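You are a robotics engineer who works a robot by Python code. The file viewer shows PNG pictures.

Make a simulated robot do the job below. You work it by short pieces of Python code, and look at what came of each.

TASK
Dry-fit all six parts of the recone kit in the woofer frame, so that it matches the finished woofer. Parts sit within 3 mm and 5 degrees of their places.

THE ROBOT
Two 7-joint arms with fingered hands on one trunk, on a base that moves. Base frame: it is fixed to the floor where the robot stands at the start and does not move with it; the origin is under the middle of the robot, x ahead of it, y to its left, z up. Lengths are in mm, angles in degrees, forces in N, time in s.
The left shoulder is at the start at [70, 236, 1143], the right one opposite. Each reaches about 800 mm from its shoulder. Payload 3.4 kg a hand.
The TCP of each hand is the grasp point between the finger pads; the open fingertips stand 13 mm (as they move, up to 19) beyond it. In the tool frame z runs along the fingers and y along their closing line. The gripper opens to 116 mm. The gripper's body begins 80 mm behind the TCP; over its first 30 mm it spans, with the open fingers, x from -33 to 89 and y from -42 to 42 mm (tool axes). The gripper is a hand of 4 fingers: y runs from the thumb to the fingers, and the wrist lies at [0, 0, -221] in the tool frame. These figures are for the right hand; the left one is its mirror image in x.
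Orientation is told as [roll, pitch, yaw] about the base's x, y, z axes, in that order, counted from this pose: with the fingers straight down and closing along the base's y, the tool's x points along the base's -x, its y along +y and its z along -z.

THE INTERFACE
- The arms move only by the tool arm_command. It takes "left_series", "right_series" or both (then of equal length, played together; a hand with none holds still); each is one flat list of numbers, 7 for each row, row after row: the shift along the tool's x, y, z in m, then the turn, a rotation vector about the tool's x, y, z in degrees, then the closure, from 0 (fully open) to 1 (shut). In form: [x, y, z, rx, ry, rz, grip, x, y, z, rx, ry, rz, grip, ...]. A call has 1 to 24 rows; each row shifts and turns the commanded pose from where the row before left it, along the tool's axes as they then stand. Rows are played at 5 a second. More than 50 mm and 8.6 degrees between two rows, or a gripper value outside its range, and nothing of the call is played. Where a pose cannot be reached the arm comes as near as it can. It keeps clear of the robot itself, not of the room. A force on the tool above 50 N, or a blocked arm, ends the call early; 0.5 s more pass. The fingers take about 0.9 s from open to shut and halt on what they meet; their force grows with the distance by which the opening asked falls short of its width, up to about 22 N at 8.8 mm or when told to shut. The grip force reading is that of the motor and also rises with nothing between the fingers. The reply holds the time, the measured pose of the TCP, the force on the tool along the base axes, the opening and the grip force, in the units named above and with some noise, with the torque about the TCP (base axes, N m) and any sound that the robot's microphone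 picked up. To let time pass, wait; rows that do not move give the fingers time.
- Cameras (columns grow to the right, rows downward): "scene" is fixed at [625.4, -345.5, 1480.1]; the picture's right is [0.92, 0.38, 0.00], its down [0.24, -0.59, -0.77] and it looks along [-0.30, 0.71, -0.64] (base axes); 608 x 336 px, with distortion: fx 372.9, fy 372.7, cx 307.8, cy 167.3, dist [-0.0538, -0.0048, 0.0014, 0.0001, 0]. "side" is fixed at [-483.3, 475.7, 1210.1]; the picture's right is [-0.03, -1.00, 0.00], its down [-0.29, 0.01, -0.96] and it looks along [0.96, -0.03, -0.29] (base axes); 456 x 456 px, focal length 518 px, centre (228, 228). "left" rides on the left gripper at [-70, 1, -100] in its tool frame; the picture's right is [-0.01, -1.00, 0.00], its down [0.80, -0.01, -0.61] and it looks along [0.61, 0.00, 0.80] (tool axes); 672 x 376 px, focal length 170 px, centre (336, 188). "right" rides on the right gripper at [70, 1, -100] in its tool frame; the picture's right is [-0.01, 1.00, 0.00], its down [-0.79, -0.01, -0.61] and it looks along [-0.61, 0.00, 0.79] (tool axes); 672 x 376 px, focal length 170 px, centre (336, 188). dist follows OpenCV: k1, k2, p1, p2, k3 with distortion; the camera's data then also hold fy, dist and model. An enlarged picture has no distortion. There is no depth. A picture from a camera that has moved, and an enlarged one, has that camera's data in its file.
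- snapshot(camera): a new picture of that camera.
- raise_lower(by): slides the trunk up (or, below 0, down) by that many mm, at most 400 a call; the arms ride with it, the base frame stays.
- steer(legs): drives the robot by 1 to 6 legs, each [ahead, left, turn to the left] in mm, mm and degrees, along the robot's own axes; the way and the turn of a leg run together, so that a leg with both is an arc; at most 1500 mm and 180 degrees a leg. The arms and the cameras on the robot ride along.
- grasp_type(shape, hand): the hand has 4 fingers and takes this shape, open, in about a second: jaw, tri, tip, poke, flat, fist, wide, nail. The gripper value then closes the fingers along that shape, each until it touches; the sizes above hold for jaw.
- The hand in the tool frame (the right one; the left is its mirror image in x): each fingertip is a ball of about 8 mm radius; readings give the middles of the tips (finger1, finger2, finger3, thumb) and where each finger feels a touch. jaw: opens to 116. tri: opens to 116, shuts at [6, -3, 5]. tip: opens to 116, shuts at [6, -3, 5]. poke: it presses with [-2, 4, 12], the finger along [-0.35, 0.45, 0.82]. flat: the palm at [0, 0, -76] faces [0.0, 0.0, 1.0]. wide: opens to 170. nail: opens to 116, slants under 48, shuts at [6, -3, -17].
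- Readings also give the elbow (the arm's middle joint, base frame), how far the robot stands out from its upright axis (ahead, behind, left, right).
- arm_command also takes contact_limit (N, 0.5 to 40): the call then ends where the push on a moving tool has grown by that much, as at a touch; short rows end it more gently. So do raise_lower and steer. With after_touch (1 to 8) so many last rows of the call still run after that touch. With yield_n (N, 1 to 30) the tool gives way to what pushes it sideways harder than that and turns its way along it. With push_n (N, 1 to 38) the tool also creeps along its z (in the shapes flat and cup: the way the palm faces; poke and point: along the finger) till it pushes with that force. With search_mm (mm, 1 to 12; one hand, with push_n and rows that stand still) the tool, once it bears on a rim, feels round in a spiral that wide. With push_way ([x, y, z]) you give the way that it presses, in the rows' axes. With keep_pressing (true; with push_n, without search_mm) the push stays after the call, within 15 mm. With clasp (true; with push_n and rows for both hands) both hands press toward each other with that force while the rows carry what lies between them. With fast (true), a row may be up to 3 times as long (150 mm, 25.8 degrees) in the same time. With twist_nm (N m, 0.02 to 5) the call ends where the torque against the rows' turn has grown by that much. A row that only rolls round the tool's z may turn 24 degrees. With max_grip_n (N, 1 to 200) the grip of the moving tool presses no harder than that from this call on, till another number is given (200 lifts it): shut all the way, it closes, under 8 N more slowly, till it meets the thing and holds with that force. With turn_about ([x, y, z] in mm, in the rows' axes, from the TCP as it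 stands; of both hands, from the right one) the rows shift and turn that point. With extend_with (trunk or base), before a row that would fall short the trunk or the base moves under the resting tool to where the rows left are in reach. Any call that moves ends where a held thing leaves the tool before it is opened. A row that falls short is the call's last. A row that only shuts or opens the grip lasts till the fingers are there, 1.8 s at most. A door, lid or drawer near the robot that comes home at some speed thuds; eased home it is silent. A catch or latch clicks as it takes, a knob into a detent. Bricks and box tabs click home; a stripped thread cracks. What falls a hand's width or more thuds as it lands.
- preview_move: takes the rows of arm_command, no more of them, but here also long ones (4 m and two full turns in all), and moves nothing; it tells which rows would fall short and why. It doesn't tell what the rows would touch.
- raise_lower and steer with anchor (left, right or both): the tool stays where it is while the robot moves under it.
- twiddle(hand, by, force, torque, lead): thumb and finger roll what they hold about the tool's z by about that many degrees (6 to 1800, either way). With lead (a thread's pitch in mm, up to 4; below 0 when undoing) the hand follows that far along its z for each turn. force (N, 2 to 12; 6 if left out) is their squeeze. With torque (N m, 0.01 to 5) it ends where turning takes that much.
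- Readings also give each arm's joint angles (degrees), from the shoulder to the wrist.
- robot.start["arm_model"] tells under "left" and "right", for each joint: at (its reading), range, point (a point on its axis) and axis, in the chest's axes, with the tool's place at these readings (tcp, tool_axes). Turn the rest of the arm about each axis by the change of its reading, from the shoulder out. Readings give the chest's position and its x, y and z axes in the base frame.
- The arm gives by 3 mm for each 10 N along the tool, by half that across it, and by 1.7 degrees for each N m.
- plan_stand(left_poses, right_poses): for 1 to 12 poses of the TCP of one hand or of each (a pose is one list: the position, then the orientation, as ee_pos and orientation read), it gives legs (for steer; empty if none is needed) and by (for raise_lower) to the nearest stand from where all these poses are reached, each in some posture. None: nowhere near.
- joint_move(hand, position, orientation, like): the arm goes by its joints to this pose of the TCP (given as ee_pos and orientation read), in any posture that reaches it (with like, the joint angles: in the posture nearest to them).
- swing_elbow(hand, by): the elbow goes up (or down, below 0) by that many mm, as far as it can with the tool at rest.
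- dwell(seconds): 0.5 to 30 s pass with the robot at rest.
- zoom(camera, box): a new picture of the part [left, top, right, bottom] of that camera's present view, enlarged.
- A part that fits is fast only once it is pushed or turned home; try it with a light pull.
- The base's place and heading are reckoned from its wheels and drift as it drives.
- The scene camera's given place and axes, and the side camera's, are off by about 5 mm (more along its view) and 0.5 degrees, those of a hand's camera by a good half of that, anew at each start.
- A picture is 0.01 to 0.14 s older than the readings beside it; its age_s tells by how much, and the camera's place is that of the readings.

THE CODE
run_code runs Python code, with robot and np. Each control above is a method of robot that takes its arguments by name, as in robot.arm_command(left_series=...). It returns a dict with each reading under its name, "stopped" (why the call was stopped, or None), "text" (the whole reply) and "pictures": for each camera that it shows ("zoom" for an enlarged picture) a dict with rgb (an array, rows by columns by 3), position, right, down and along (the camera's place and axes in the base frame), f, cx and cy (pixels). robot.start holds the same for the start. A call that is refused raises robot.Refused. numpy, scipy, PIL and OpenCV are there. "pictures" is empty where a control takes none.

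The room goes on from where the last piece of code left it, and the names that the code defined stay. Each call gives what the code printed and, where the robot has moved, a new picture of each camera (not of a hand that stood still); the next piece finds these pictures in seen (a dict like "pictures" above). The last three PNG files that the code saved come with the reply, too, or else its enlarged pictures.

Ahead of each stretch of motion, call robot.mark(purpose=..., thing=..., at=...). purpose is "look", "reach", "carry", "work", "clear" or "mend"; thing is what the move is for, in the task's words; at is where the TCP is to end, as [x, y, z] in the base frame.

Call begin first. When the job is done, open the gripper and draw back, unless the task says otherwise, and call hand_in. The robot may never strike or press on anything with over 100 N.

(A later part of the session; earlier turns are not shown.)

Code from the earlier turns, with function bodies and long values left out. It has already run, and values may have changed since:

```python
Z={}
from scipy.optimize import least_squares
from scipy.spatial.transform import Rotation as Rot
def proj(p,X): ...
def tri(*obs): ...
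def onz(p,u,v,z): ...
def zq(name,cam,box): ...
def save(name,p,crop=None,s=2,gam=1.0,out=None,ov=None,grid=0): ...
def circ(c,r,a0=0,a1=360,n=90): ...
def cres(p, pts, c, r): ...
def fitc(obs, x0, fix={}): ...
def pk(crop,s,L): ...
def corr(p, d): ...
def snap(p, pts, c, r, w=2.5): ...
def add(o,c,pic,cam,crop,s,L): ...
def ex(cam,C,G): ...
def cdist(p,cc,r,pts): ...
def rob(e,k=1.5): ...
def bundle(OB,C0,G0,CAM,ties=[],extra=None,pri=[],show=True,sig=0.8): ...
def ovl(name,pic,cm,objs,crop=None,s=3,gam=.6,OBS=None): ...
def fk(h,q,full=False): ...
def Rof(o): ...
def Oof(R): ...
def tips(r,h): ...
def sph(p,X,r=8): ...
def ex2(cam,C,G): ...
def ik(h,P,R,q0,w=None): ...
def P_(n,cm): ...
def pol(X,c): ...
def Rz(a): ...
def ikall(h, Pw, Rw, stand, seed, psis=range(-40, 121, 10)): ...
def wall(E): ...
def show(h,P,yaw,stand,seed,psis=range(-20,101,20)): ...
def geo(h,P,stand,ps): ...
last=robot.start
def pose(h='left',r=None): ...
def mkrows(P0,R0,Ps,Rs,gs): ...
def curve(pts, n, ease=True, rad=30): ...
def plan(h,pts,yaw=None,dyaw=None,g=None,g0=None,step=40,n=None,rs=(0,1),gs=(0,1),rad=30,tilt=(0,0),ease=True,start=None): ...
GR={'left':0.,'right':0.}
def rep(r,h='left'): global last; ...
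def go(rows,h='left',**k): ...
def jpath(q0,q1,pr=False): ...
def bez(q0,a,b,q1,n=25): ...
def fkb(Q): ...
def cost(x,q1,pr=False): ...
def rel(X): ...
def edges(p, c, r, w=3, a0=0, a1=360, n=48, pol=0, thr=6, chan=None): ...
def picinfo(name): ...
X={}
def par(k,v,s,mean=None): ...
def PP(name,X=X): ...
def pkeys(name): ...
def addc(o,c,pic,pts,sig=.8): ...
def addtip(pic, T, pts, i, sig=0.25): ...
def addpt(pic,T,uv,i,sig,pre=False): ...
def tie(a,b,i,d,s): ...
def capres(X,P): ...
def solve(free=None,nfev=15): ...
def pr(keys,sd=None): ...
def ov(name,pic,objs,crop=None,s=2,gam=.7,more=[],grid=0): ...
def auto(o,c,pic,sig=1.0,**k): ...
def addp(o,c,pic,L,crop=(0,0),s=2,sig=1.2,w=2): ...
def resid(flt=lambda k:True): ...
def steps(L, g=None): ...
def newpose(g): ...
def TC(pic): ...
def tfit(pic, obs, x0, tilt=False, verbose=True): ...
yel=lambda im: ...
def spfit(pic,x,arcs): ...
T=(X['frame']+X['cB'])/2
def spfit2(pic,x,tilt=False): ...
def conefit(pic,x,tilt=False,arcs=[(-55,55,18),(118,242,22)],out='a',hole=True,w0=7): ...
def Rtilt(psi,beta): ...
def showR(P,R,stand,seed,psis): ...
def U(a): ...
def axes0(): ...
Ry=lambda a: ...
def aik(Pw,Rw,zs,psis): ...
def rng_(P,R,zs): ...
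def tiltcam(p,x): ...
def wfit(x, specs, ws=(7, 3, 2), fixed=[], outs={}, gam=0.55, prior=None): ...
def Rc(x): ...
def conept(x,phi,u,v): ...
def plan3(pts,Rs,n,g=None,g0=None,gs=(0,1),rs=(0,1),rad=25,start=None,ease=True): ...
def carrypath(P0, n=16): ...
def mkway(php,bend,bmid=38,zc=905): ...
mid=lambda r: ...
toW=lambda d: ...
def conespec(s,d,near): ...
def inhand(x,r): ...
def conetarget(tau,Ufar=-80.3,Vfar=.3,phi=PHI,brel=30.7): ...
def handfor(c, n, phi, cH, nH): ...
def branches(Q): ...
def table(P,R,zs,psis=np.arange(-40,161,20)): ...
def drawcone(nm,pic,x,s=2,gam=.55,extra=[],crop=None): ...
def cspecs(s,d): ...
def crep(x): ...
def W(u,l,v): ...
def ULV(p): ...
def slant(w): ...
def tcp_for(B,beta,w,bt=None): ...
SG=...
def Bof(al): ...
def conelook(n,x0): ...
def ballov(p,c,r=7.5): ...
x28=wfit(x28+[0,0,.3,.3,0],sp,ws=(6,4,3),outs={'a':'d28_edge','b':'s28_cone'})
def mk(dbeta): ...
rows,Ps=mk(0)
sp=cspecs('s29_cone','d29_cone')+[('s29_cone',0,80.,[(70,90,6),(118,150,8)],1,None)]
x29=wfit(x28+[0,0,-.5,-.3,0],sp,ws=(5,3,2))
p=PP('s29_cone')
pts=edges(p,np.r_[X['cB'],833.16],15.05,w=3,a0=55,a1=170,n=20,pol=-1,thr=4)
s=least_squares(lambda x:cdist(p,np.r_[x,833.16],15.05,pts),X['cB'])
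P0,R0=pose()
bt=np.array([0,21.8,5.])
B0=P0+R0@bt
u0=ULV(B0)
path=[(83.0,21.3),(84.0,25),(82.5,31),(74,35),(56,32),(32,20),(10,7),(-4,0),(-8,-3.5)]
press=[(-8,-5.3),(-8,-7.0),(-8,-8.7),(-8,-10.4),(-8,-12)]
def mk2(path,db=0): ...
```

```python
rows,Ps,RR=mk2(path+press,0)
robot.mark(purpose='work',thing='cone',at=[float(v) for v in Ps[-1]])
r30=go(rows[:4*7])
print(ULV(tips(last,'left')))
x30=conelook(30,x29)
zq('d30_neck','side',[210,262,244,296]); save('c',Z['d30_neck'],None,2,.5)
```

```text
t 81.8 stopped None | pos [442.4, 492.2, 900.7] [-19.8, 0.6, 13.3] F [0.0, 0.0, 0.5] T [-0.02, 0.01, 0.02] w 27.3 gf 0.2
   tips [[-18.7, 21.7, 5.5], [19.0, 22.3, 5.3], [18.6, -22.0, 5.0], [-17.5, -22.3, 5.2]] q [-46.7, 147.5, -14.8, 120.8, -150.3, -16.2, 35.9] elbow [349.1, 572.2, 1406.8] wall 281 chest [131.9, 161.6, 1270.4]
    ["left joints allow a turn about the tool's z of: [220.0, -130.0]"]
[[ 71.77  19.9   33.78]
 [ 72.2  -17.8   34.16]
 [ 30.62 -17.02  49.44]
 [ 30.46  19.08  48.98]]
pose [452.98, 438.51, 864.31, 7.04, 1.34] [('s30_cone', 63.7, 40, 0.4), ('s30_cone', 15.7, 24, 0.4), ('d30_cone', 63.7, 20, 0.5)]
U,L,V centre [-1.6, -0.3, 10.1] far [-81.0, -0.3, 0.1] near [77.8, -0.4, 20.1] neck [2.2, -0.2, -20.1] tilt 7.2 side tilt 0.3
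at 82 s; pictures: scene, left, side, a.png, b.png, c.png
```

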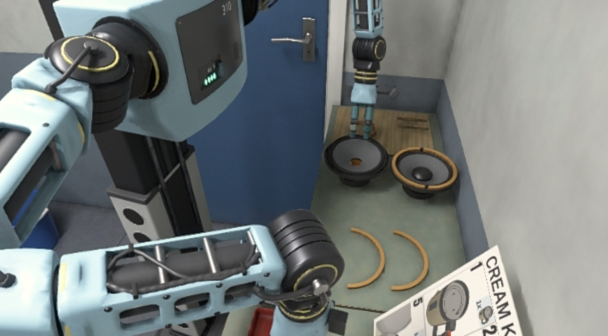

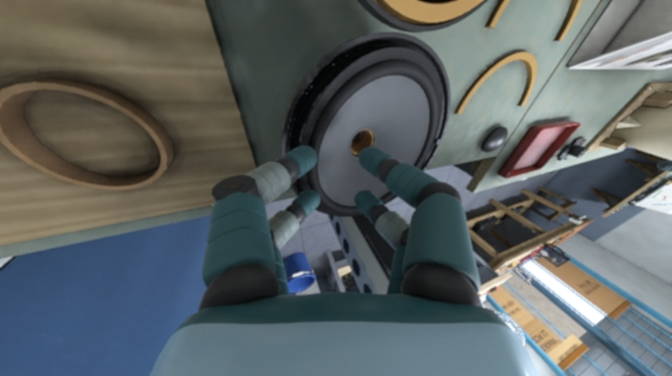

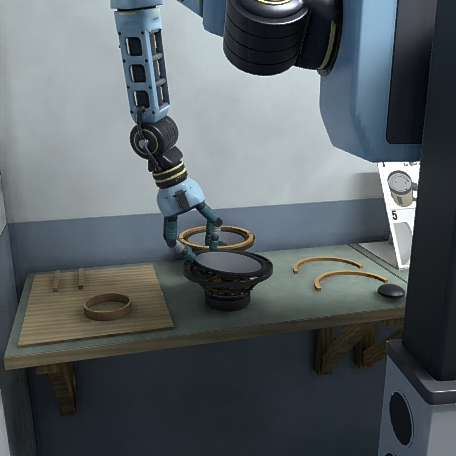

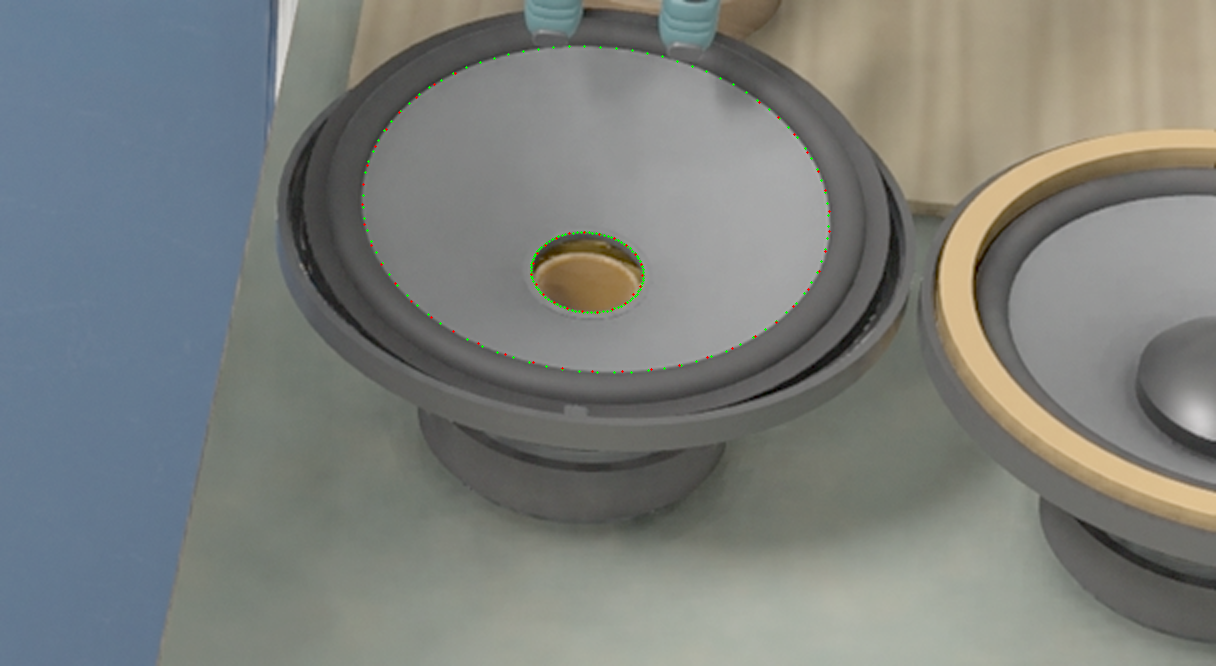

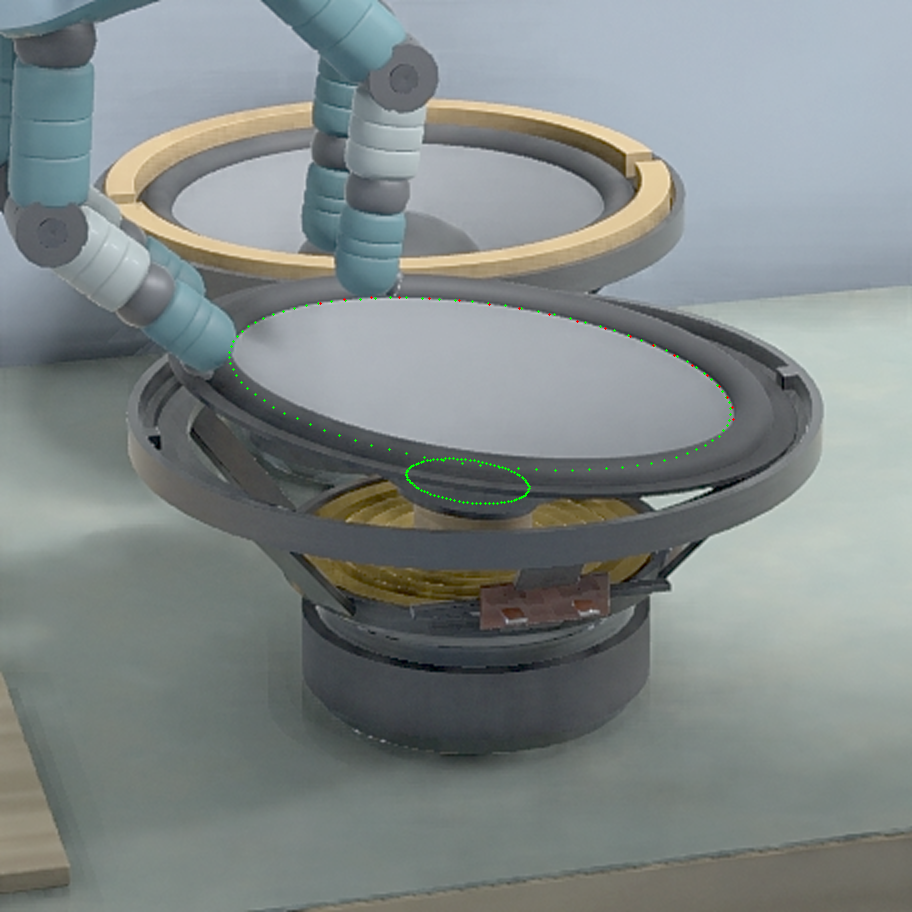

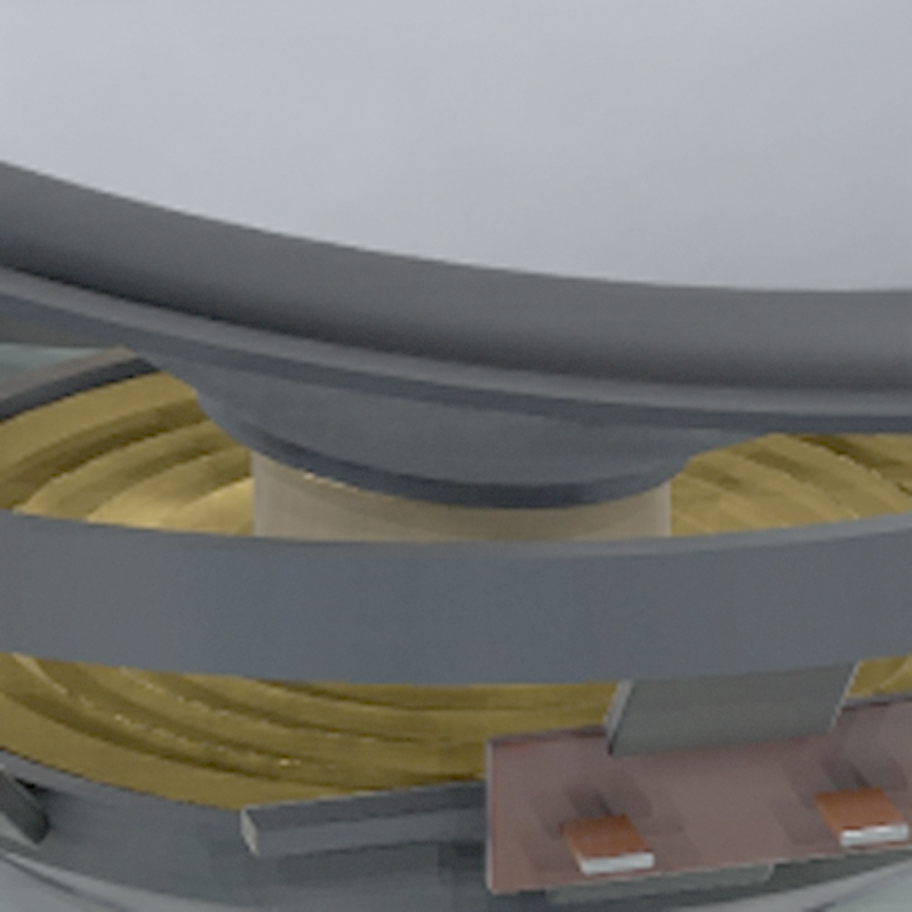

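```python
zq('l30_hole','left',[340,122,386,162]); zq('s30_neck','scene',[346,155,368,172])
save('a',Z['l30_hole'],None,2,.6); save('b',Z['s30_neck'],None,2,.6)
```

```text
at 82 s; pictures: a.png, b.png
```

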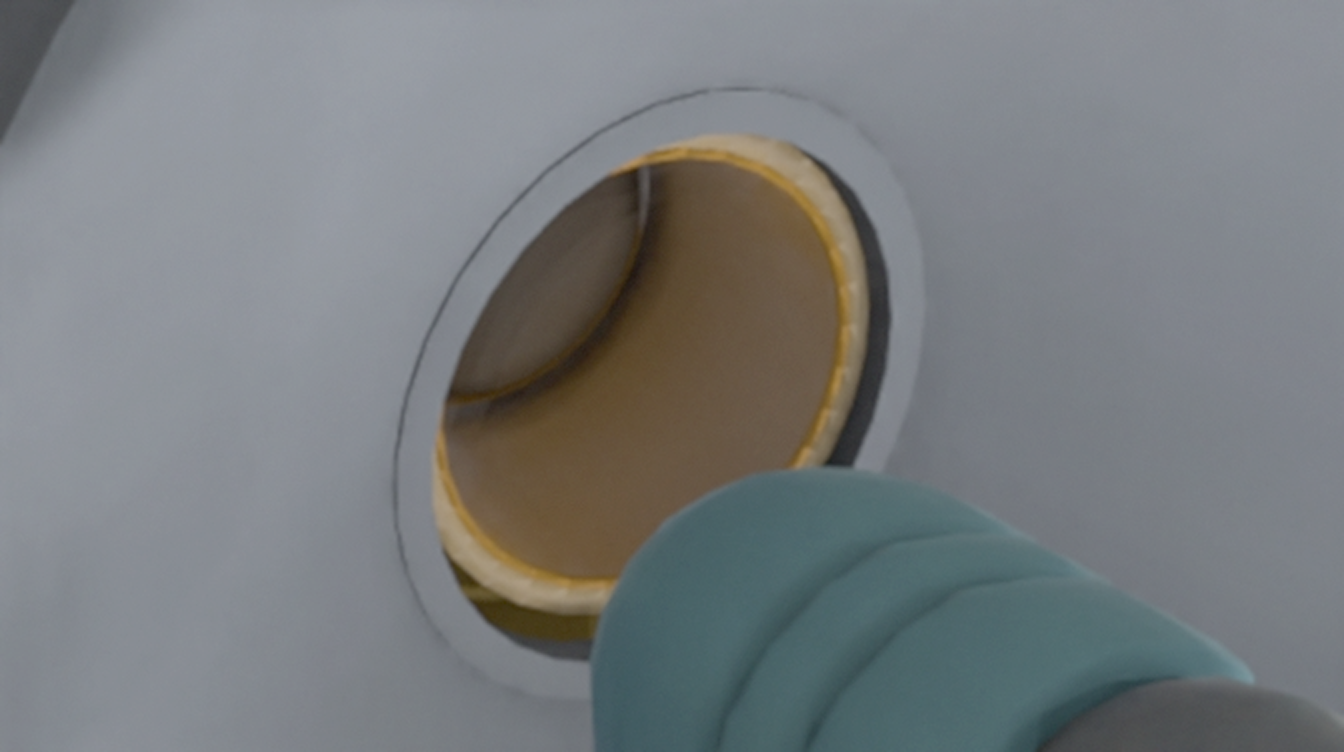

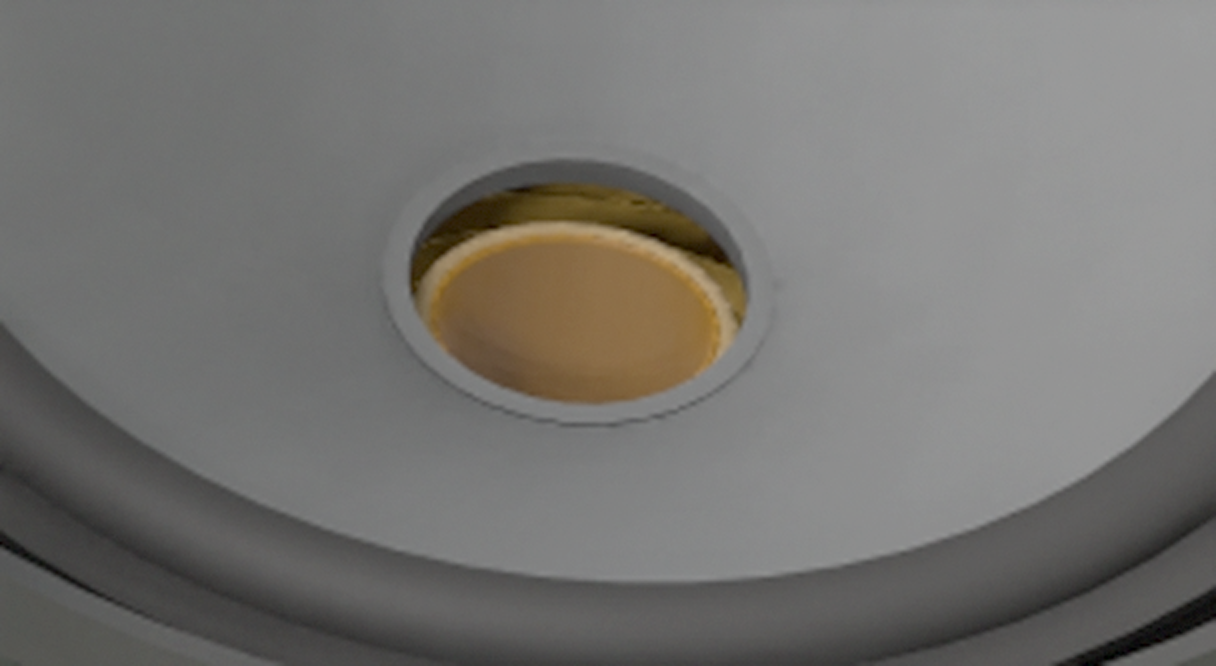

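```python
r31=go(rows[4*7:9*7]); print(ULV(tips(last,'left')))
r32=go(rows[9*7:],contact_limit=4); print(ULV(tips(last,'left')))
zq('s32_cone','scene',[320,134,396,202]); zq('d32_cone','side',[165,215,285,330]); zq('l32_neck','left',[240,70,430,240]); newpose('l32')
save('a',Z['s32_cone'],None,2,.55);save('b',Z['d32_cone'],None,2,.55);save('c',Z['l32_neck'],None,2,.55)
```

```text
t 83.4 stopped None | pos [458.4, 414.8, 862.2] [-20.9, 0.5, 13.2] F [0.7, 0.3, -1.3] T [0.01, 0.01, 0.01] w 27.3 gf 0.1
   tips [[-18.7, 21.7, 5.5], [19.0, 22.3, 5.3], [18.6, -22.0, 5.0], [-17.5, -22.3, 5.2]] q [-59.8, 147.0, 3.1, 120.0, -163.9, -3.8, 55.6] elbow [380.0, 567.6, 1359.0] wall 293 chest [131.8, 162.5, 1267.0]
    ["left joints allow a turn about the tool's z of: [0.0, 0.0]"]
[[ -7.53  18.13  -5.04]
 [ -7.03 -19.57  -4.74]
 [-48.3  -18.88  11.34]
 [-48.53  17.22  10.94]]
t 84.9 stopped None | pos [458.1, 414.1, 854.9] [-21.0, 0.4, 13.2] F [0.0, 0.1, 2.3] T [-0.07, -0.07, 0.01] w 27.9 gf 0.1
   tips [[-18.7, 21.7, 5.5], [19.0, 22.3, 5.3], [18.6, -22.0, 5.0], [-17.6, -21.4, 4.1]] q [-61.9, 146.4, 4.1, 118.9, -163.8, -3.1, 54.9] elbow [382.3, 569.7, 1348.2] wall 291 chest [131.4, 162.5, 1267.1]
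    ['left_touch: [-, -, [22.9, -22.8, 13.7], [-22.5, -23.0, 13.9]]', "left joints allow a turn about the tool's z of: [0.0, 0.0]"]
[[ -8.16  17.71 -12.34]
 [ -7.66 -20.   -12.11]
 [-48.91 -19.34   4.05]
 [-47.9   16.86   4.42]]
at 85 s; pictures: scene, left, side, a.png, b.png, c.png
```

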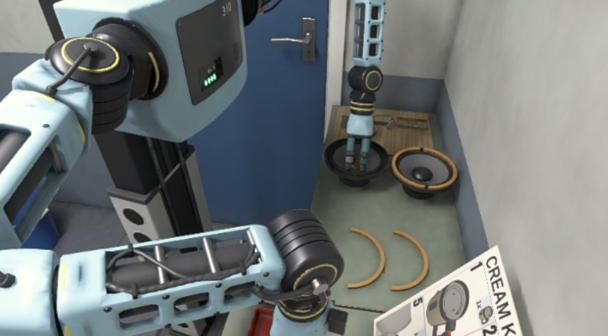

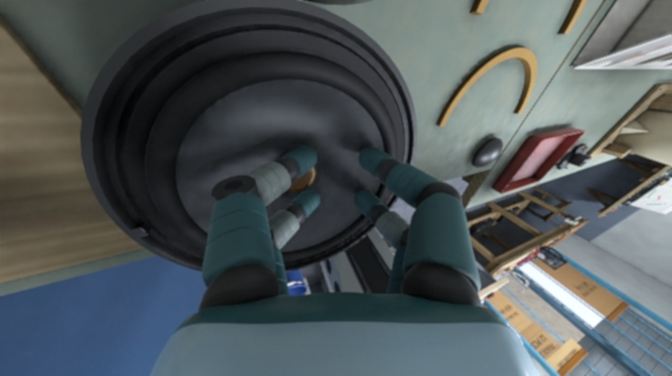

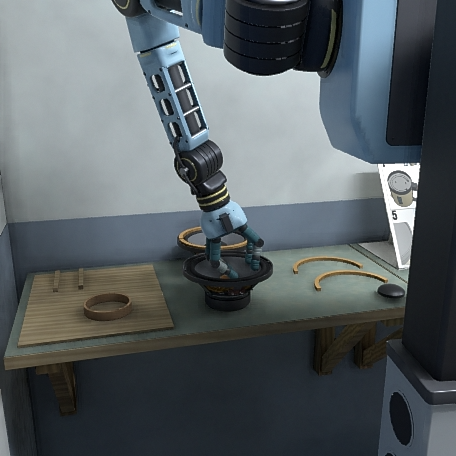

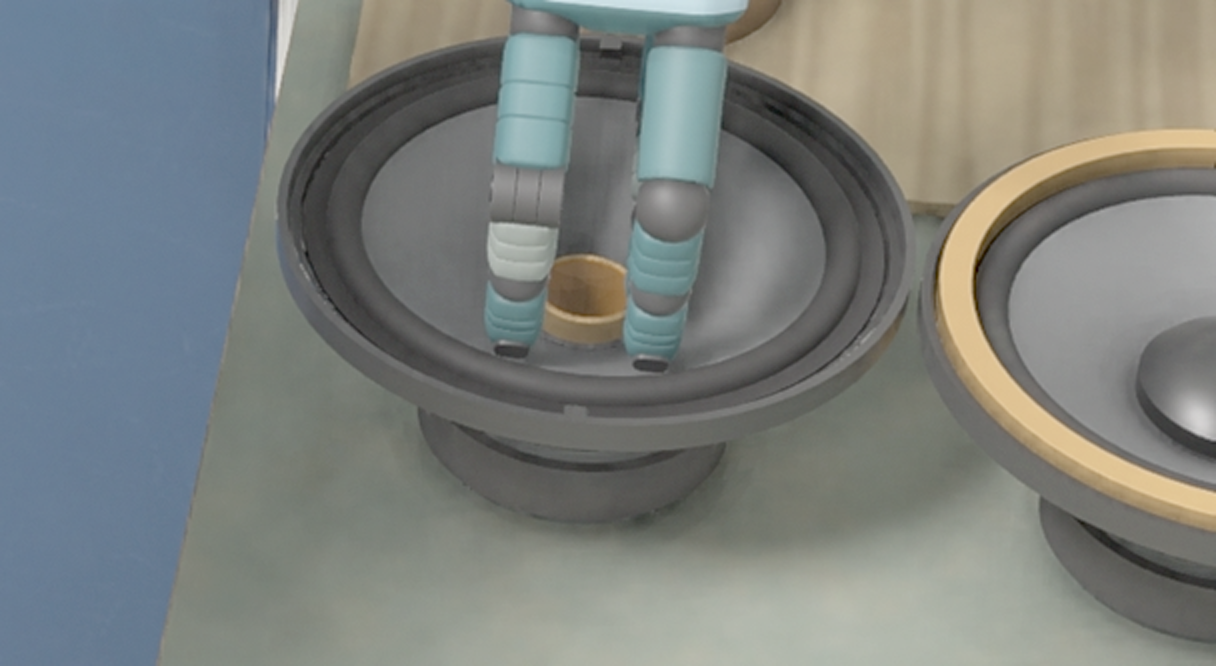

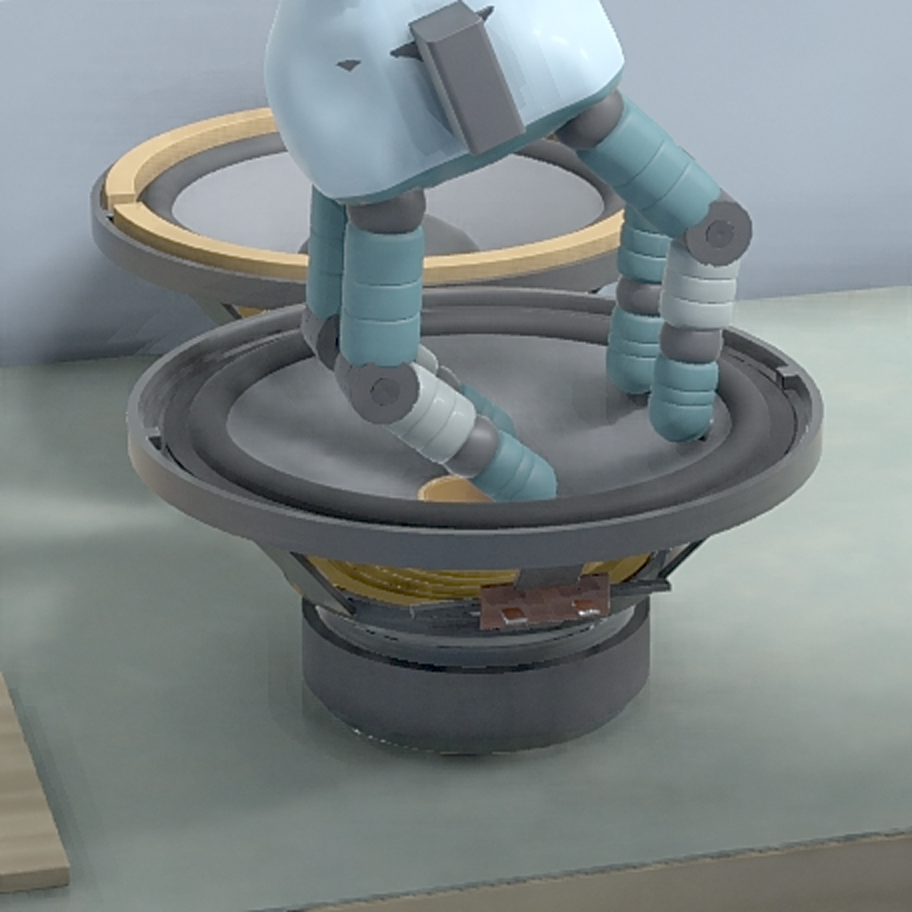

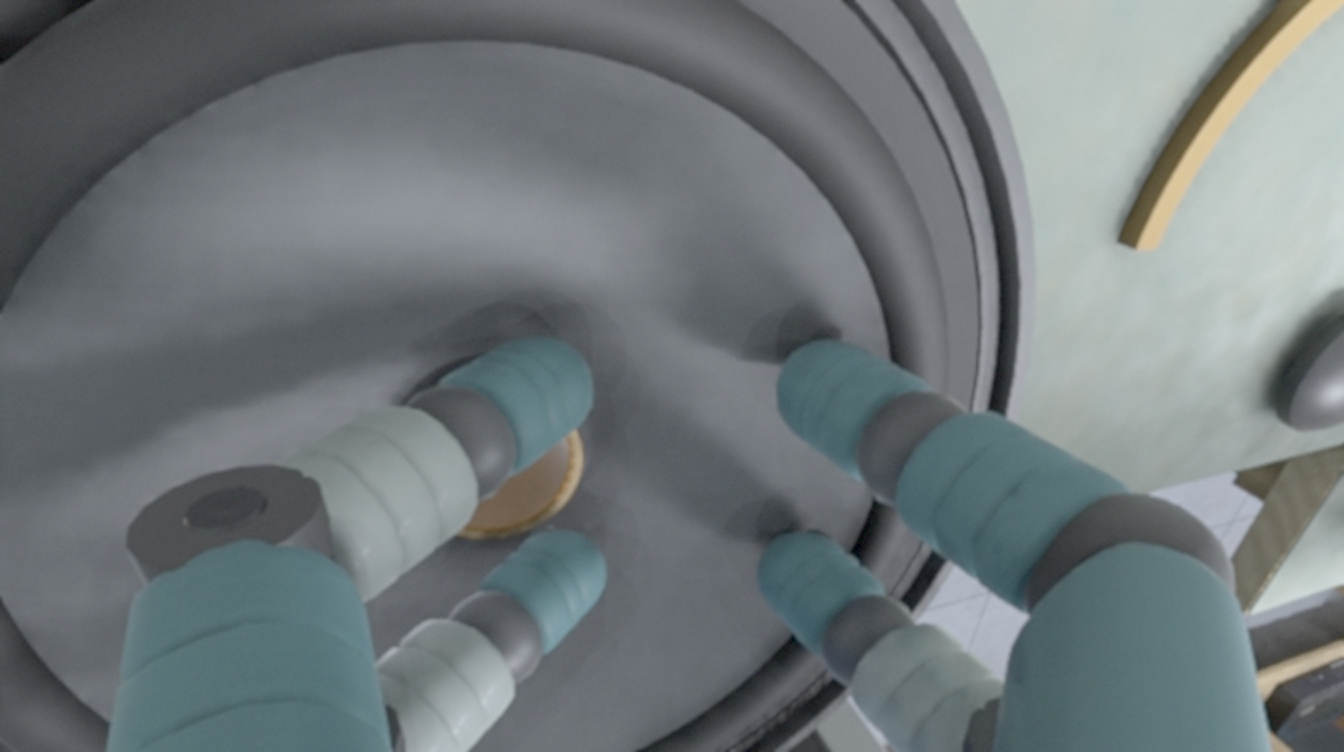

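```python
sp=[('s32_cone',0.3,63.7,[(-60,60,16),(150,240,14)],-1,None),('d32_cone',0.3,63.7,[(-20,30,8),(80,105,6)],-1,None)]
x32=wfit(np.r_[T,854.2,0,0],sp,ws=(5,3,2),outs={'a':'s32_cone','b':'d32_cone'}); crep(x32)
print(robot.start['arm_model']['left'])
```

```text
pose [453.07, 439.08, 853.88, -0.46, 0.05] [('s32_cone', 63.7, 29, 0.4), ('d32_cone', 63.7, 11, 0.8)]
U,L,V centre [-1.0, -0.1, -0.3] far [-81.0, -0.1, 0.3] near [79.0, -0.1, -0.9] neck [-1.3, -0.2, -30.8] tilt -0.4 side tilt -0.2
{'at': [108.69, 11.57, 60.48, 129.58, 59.57, 96.74, 122.21], 'range': [[-66.0, 170.0], [-23.0, 147.0], [-147.0, 147.0], [2.0, 144.0], [-164.0, 164.0], [-115.0, 115.0], [-172.0, 172.0]], 'point': [[67.6, 167.7, 0.4], [67.6, 234.6, 0.5], [143.7, 251.1, 26.5], [312.0, 313.8, 98.8], [244.9, 385.2, 124.5], [71.5, 494.4, 148.3], [71.6, 494.5, 93.3]], 'axis': [[0.0, -1.0, -0.0013], [-0.3223, -0.0012, 0.9466], [-0.9274, -0.2001, -0.3161], [-0.187, -0.4837, 0.855], [0.8406, -0.5292, -0.1156], [-0.5331, -0.8461, -0.003], [-0.003, -0.0016, 1.0]], 'slides': [False, False, False, False, False, False, False], 'tcp': [72.1, 494.7, -73.1], 'tool_axes': [[-1.0, 0.0, -0.003], [0.0, 1.0, 0.0016], [0.003, 0.0016, -1.0]]}
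at 85 s; pictures: a.png, b.png
```

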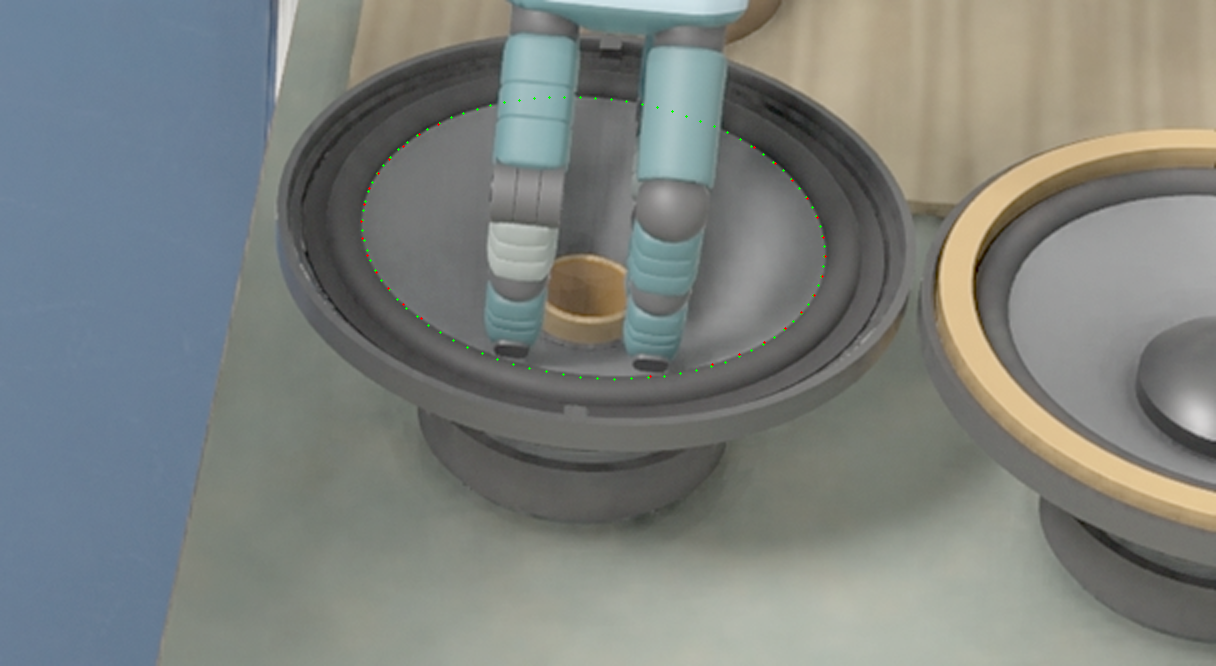

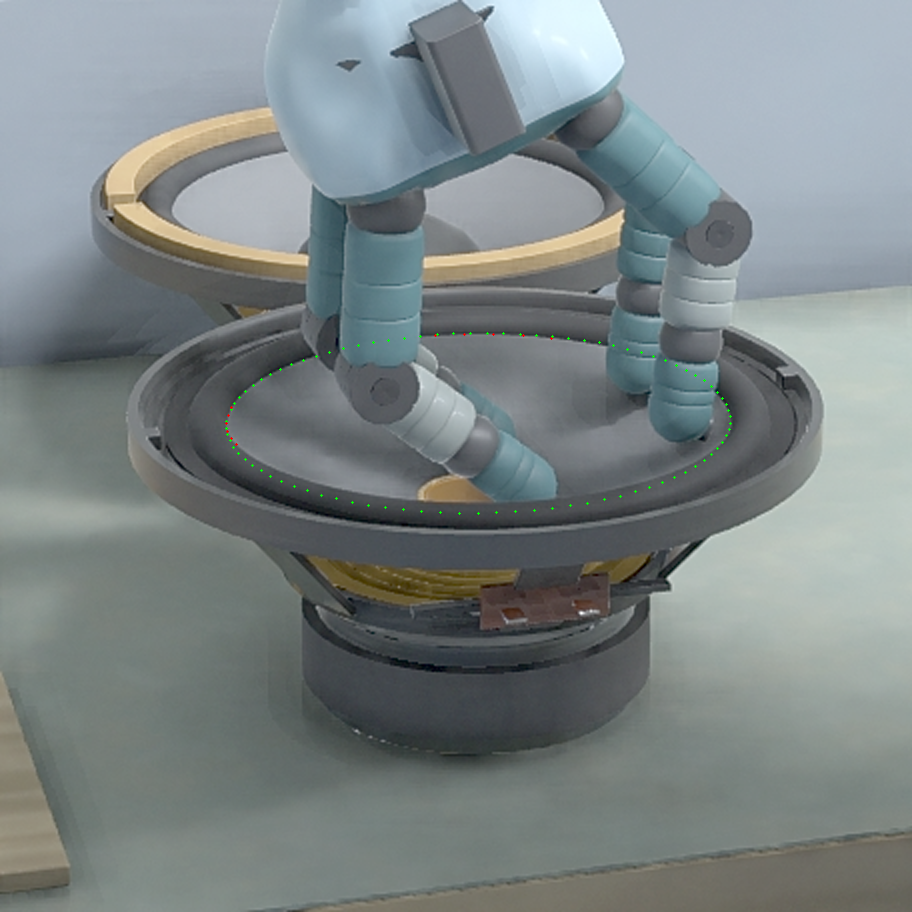

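```python
import types
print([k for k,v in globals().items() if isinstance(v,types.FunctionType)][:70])
AM=robot.start['arm_model']['left']
def fkq(q,zs,c=None):
    Rm=np.eye(3); t=np.zeros(3); pts=[]
    for i in range(7):
        p=np.array(AM['point'][i]); a=np.array(AM['axis'][i]); pts.append(Rm@p+t)
        Ri=Rot.from_rotvec(a/np.linalg.norm(a)*np.radians(q[i]-AM['at'][i])).as_matrix()
        t=t+Rm@(p-Ri@p); Rm=Rm@Ri
    B=Rz(4.8); c=np.array([131.5,162.8,zs])
    return B@(Rm@np.array(AM['tcp'])+t)+c, B@Rm@np.array(AM['tool_axes']).T, np.array(pts)@B.T+c
Pq,Rq,pts=fkq(last['left_joint angles'],1267.1); print(Pq,Oof(Rq),pts[3])
G1=np.r_[X['g1'],0]+U(14.4)*79; G2=np.r_[X['g2'],0]+U(10.4)*79; NE=np.r_[T,0]-U(13)*79; FA=np.r_[T,0]+U(13)*79
for zs in (1290,1260,1230,1200,1170):
    print('--- chest',zs)
    for nm,p,z in (('g1',G1,775),('g1 up',G1,880),('near',NE,850),('near up',NE,880),('g2',G2,775),('far',FA,850),('far up',FA,880),('cap',np.r_[X['cap'],0],795),('centre up',np.r_[T,0],890)):
        print(nm,rng_(p+[0,0,z],Rof([0,0,103]),zs))
```

```text
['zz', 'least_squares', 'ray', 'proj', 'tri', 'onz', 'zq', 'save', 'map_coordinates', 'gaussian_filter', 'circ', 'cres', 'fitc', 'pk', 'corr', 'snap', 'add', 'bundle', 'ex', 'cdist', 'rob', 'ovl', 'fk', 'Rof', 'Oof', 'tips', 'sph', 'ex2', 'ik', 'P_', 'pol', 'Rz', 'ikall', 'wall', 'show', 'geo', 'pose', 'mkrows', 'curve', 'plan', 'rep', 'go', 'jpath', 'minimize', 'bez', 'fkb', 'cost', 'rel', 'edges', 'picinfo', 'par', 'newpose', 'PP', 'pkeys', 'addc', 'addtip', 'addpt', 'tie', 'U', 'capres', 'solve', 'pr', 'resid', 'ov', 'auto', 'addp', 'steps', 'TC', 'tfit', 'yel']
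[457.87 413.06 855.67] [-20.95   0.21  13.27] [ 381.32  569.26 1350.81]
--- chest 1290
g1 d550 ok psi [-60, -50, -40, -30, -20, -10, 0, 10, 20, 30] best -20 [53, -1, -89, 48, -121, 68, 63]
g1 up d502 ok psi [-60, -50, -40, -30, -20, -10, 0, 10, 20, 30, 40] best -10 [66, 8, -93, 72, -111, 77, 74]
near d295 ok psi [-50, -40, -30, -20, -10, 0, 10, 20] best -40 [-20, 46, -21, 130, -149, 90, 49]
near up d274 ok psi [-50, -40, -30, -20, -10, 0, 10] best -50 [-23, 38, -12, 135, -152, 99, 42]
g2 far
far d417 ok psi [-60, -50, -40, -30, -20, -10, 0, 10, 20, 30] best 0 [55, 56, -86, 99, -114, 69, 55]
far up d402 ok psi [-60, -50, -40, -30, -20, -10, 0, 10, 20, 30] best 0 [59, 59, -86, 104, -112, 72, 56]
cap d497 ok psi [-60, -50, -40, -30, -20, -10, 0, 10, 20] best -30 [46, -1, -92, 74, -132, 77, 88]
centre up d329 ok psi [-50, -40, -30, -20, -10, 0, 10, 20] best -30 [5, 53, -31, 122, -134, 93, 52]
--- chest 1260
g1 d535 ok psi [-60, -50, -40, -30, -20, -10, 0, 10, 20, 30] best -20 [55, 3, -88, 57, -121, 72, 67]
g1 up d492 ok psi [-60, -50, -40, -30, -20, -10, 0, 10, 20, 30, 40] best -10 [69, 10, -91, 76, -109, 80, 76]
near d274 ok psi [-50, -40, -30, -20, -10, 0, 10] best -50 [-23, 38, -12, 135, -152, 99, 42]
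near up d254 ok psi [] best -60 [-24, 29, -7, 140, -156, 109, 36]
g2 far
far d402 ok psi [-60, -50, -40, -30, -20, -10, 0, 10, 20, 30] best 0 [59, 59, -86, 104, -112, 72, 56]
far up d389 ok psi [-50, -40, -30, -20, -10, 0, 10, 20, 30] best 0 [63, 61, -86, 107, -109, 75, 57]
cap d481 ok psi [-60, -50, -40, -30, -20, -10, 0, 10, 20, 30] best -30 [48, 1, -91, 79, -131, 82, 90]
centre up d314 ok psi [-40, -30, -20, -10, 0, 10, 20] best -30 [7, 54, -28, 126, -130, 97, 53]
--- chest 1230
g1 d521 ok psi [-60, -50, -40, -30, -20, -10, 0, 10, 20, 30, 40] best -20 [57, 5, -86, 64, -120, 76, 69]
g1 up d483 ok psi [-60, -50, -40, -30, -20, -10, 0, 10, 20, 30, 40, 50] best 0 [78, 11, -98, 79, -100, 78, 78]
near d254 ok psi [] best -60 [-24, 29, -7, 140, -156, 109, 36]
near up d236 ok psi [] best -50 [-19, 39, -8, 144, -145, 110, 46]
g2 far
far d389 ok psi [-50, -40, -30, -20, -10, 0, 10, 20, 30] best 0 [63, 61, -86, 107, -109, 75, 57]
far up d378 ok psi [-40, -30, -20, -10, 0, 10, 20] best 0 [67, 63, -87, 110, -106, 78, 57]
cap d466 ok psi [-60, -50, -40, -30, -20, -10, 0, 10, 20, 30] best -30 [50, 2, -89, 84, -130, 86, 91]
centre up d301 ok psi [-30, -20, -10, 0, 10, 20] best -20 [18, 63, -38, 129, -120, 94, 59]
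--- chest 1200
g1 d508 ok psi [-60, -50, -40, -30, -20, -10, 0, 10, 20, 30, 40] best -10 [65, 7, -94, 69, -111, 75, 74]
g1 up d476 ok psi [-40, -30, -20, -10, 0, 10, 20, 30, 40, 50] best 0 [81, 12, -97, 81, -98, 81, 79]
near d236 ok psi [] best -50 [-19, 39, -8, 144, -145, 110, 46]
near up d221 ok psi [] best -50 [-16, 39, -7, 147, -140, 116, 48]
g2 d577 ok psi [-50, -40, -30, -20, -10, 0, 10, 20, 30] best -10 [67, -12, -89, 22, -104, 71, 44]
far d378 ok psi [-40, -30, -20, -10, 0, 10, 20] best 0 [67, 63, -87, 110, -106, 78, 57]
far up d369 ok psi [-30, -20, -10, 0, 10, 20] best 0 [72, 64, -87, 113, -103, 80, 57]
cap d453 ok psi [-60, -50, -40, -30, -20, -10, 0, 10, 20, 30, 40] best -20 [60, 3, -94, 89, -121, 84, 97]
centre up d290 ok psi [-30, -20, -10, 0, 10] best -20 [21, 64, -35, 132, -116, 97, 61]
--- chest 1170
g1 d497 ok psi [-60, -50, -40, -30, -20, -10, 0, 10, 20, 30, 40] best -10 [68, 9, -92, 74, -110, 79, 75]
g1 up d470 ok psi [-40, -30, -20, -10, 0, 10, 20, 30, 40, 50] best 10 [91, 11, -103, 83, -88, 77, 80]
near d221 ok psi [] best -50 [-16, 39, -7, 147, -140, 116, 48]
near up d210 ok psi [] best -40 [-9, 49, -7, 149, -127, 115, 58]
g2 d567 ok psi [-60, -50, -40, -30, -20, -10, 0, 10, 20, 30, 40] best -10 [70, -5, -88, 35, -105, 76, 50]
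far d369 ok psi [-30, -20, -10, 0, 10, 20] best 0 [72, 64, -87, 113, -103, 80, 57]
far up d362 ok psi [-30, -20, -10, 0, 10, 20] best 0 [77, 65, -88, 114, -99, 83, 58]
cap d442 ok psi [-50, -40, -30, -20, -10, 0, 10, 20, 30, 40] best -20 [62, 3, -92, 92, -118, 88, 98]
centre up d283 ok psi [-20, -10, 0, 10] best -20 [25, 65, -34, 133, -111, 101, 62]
at 85 s; pictures: none, as the robot has not moved
```

```python
P0,R0=pose()
for d in ([0,0,30],[0,0,60],W(-20,10,40),W(-40,20,50),W(-30,40,50),W(0,40,50),W(20,30,50)):
    rows=steps([list(np.array(d)*f) for f in (.2,.4,.4)])
    print(np.round(d),robot.preview_move(left_series=rows)['text'][:260].split('left fingertips')[0])
def jsim(q0,q1,zs,n=11):
    for t in np.linspace(0,1,n):
        q=np.array(q0)*(1-t)+np.array(q1)*t; P,R,pts=fkq(q,zs)
        print(round(t,1),'tcp',P.round(0),'z axis',R[:,2].round(2),'elbow',pts[3].round(0),'wall',round(wall(pts[3])),'wrist',pts[5].round(0),round(wall(pts[5])))
q0=[-50,147,0,125,-160,-3,55]
for yaw in (104,-76):
  for ps in (-10,20):
    Q,m,E,d=aik(G1+[0,0,860],Rof([0,0,yaw]),1290,[ps]); print(yaw,ps,Q[0].round(0),m); jsim(q0,Q[0],1290)
```

```text
[ 0  0 30] left hand would fall short: row 2 (row 2: joint 2, 5 at its end (1 is at the shoulder); short by 13.0 mm and 1.0 degrees; another posture of the arm reaches the last pose; with extend_with the robot looks for a place from which the rows are in reach)
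left fing
[ 0  0 60] left hand would fall short: row 2 (row 2: joint 2, 5 at its end (1 is at the shoulder); short by 25.0 mm and 1.0 degrees; another posture of the arm reaches the last pose; with extend_with the robot looks for a place from which the rows are in reach)
left fing
[ 14. -17.  40.] left hand would fall short: row 1, 2 (row 1: joint 2, 5 at its end (1 is at the shoulder); short by 11.0 mm and 1.0 degrees; another posture of the arm reaches the last pose; with extend_with the robot looks for a place from which the rows are in reach)
left f
[ 28. -34.  50.] left hand would fall short: row 1, 2, 3 (row 1: joint 2, 5 at its end (1 is at the shoulder); short by 15.0 mm and 1.0 degrees; another posture of the arm reaches the last pose; with extend_with the robot looks for a place from which the rows are in reach)
lef
[ 46. -20.  50.] left hand would fall short: row 1, 2, 3 (row 1: joint 2, 5 at its end (1 is at the shoulder); short by 16.0 mm and 1.0 degrees; another posture of the arm reaches the last pose; with extend_with the robot looks for a place from which the rows are in reach)
lef
[39.  9. 50.] left hand would fall short: row 1, 2, 3 (row 1: joint 2, 5 at its end (1 is at the shoulder); short by 14.0 mm and 1.0 degrees; another posture of the arm reaches the last pose; with extend_with the robot looks for a place from which the rows are in reach)
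lef
[25. 26. 50.] left hand would fall short: row 1, 3 (row 1: joint 2, 5 at its end (1 is at the shoulder); short by 13.0 mm and 1.0 degrees; another posture of the arm reaches the last pose; with extend_with the robot looks for a place from which the rows are in reach)
left f
104 -10 [  65.    7.  -94.   68. -112.   75.   74.] [30.08]
0.0 tcp [474. 417. 927.] z axis [ 0.15 -0.34 -0.93] elbow [ 360.  567. 1417.] wall 289 wrist [ 441.  492. 1132.] 380
0.1 tcp [544. 536. 958.] z axis [ 0.45 -0.15 -0.88] elbow [ 298.  616. 1417.] wall 227 wrist [ 444.  569. 1154.] 306
0.2 tcp [555. 642. 970.] z axis [ 0.57  0.06 -0.82] elbow [ 239.  652. 1390.] wall 179 wrist [ 428.  629. 1151.] 243
0.3 tcp [535. 706. 945.] z axis [ 0.56  0.2  -0.8 ] elbow [ 197.  672. 1340.] wall 149 wrist [ 410.  663. 1122.] 207
0.4 tcp [514. 712. 888.] z axis [ 0.49  0.22 -0.84] elbow [ 178.  677. 1277.] wall 141 wrist [ 406.  663. 1075.] 206
0.5 tcp [512. 662. 824.] z axis [ 0.39  0.15 -0.91] elbow [ 187.  666. 1212.] wall 154 wrist [ 425.  629. 1025.] 243
0.6 tcp [530. 569. 778.] z axis [ 0.3   0.01 -0.96] elbow [ 222.  640. 1159.] wall 187 wrist [464. 566. 989.] 313
0.7 tcp [555. 456. 763.] z axis [ 0.19 -0.12 -0.97] elbow [ 274.  601. 1125.] wall 237 wrist [513. 481. 978.] 407
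0.8 tcp [576. 345. 778.] z axis [ 0.09 -0.18 -0.98] elbow [ 333.  550. 1117.] wall 299 wrist [557. 384. 995.] 511
0.9 tcp [588. 254. 813.] z axis [ 0.01 -0.14 -0.99] elbow [ 387.  492. 1134.] wall 368 wrist [ 586.  284. 1032.] 615
1.0 tcp [594. 191. 860.] z axis [ 0.  0. -1.] elbow [ 426.  429. 1171.] wall 438 wrist [ 593.  190. 1081.] 708
104 20 [  81.    2. -120.   68.  -87.   59.   77.] [25.01]
0.0 tcp [474. 417. 927.] z axis [ 0.15 -0.34 -0.93] elbow [ 360.  567. 1417.] wall 289 wrist [ 441.  492. 1132.] 380
0.1 tcp [536. 545. 958.] z axis [ 0.44 -0.15 -0.89] elbow [ 292.  618. 1419.] wall 224 wrist [ 439.  578. 1154.] 295
0.2 tcp [536. 647. 962.] z axis [ 0.55  0.03 -0.84] elbow [ 230.  654. 1389.] wall 174 wrist [ 414.  641. 1147.] 229
0.3 tcp [512. 692. 922.] z axis [ 0.54  0.11 -0.84] elbow [ 188.  674. 1333.] wall 146 wrist [ 393.  667. 1108.] 198
0.4 tcp [497. 668. 857.] z axis [ 0.47  0.06 -0.88] elbow [ 177.  676. 1266.] wall 141 wrist [ 393.  654. 1052.] 212
0.5 tcp [506. 586. 798.] z axis [ 0.39 -0.08 -0.92] elbow [ 198.  662. 1202.] wall 160 wrist [ 420.  604. 1001.] 267
0.6 tcp [528. 472. 767.] z axis [ 0.28 -0.25 -0.93] elbow [ 246.  632. 1155.] wall 200 wrist [465. 526. 972.] 352
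0.7 tcp [548. 356. 768.] z axis [ 0.15 -0.36 -0.92] elbow [ 309.  589. 1136.] wall 256 wrist [514. 435. 972.] 452
0.8 tcp [559. 265. 789.] z axis [ 0.02 -0.35 -0.94] elbow [ 372.  536. 1147.] wall 322 wrist [554. 343. 996.] 551
0.9 tcp [570. 211. 820.] z axis [-0.04 -0.22 -0.97] elbow [ 422.  475. 1183.] wall 393 wrist [ 579.  260. 1035.] 638
1.0 tcp [594. 191. 860.] z axis [ 0.  0. -1.] elbow [ 449.  410. 1236.] wall 462 wrist [ 593.  190. 1082.] 708
-76 -10 [  65.    7.  -94.   68. -111.   75. -106.] [30.08]
0.0 tcp [474. 417. 927.] z axis [ 0.15 -0.34 -0.93] elbow [ 360.  567. 1417.] wall 289 wrist [ 441.  492. 1132.] 380
0.1 tcp [544. 536. 958.] z axis [ 0.45 -0.15 -0.88] elbow [ 298.  616. 1417.] wall 227 wrist [ 444.  569. 1154.] 306
0.2 tcp [555. 642. 970.] z axis [ 0.57  0.06 -0.82] elbow [ 239.  652. 1390.] wall 179 wrist [ 428.  629. 1151.] 243
0.3 tcp [535. 706. 945.] z axis [ 0.56  0.2  -0.8 ] elbow [ 197.  672. 1340.] wall 149 wrist [ 410.  663. 1122.] 207
0.4 tcp [514. 712. 888.] z axis [ 0.49  0.22 -0.84] elbow [ 178.  677. 1277.] wall 141 wrist [ 406.  663. 1075.] 206
0.5 tcp [512. 662. 824.] z axis [ 0.39  0.15 -0.91] elbow [ 187.  666. 1212.] wall 154 wrist [ 425.  629. 1025.] 243
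0.6 tcp [530. 568. 778.] z axis [ 0.3   0.01 -0.96] elbow [ 222.  640. 1159.] wall 187 wrist [464. 566. 989.] 313
0.7 tcp [555. 455. 763.] z axis [ 0.19 -0.12 -0.97] elbow [ 274.  601. 1125.] wall 237 wrist [513. 481. 978.] 407
0.8 tcp [576. 344. 778.] z axis [ 0.08 -0.18 -0.98] elbow [ 333.  550. 1117.] wall 299 wrist [557. 384. 995.] 511
0.9 tcp [587. 254. 813.] z axis [ 0.01 -0.14 -0.99] elbow [ 387.  492. 1134.] wall 368 wrist [ 586.  284. 1032.] 615
1.0 tcp [593. 190. 860.] z axis [ 0. -0. -1.] elbow [ 426.  429. 1171.] wall 438 wrist [ 593.  190. 1081.] 708
-76 20 [  81.    2. -120.   68.  -87.   59. -103.] [25.01]
0.0 tcp [474. 417. 927.] z axis [ 0.15 -0.34 -0.93] elbow [ 360.  567. 1417.] wall 289 wrist [ 441.  492. 1132.] 380
0.1 tcp [536. 545. 958.] z axis [ 0.44 -0.15 -0.89] elbow [ 292.  618. 1419.] wall 224 wrist [ 439.  578. 1154.] 295
0.2 tcp [536. 647. 962.] z axis [ 0.55  0.03 -0.84] elbow [ 230.  654. 1389.] wall 174 wrist [ 414.  641. 1147.] 229
0.3 tcp [512. 691. 922.] z axis [ 0.54  0.11 -0.84] elbow [ 188.  674. 1333.] wall 146 wrist [ 393.  667. 1108.] 198
0.4 tcp [497. 668. 857.] z axis [ 0.47  0.06 -0.88] elbow [ 177.  676. 1266.] wall 141 wrist [ 393.  654. 1052.] 212
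0.5 tcp [506. 586. 798.] z axis [ 0.39 -0.08 -0.92] elbow [ 198.  662. 1202.] wall 160 wrist [ 420.  604. 1001.] 267
0.6 tcp [528. 471. 767.] z axis [ 0.28 -0.25 -0.93] elbow [ 246.  632. 1155.] wall 200 wrist [465. 526. 972.] 352
0.7 tcp [547. 356. 768.] z axis [ 0.15 -0.36 -0.92] elbow [ 309.  589. 1136.] wall 256 wrist [514. 435. 972.] 452
0.8 tcp [558. 264. 789.] z axis [ 0.02 -0.35 -0.93] elbow [ 372.  536. 1147.] wall 322 wrist [554. 343. 996.] 551
0.9 tcp [569. 210. 820.] z axis [-0.05 -0.22 -0.97] elbow [ 422.  475. 1183.] wall 393 wrist [ 579.  260. 1035.] 638
1.0 tcp [593. 190. 860.] z axis [ 0. -0. -1.] elbow [ 449.  410. 1236.] wall 462 wrist [ 593.  190. 1082.] 708
at 85 s; pictures: scene, side
```

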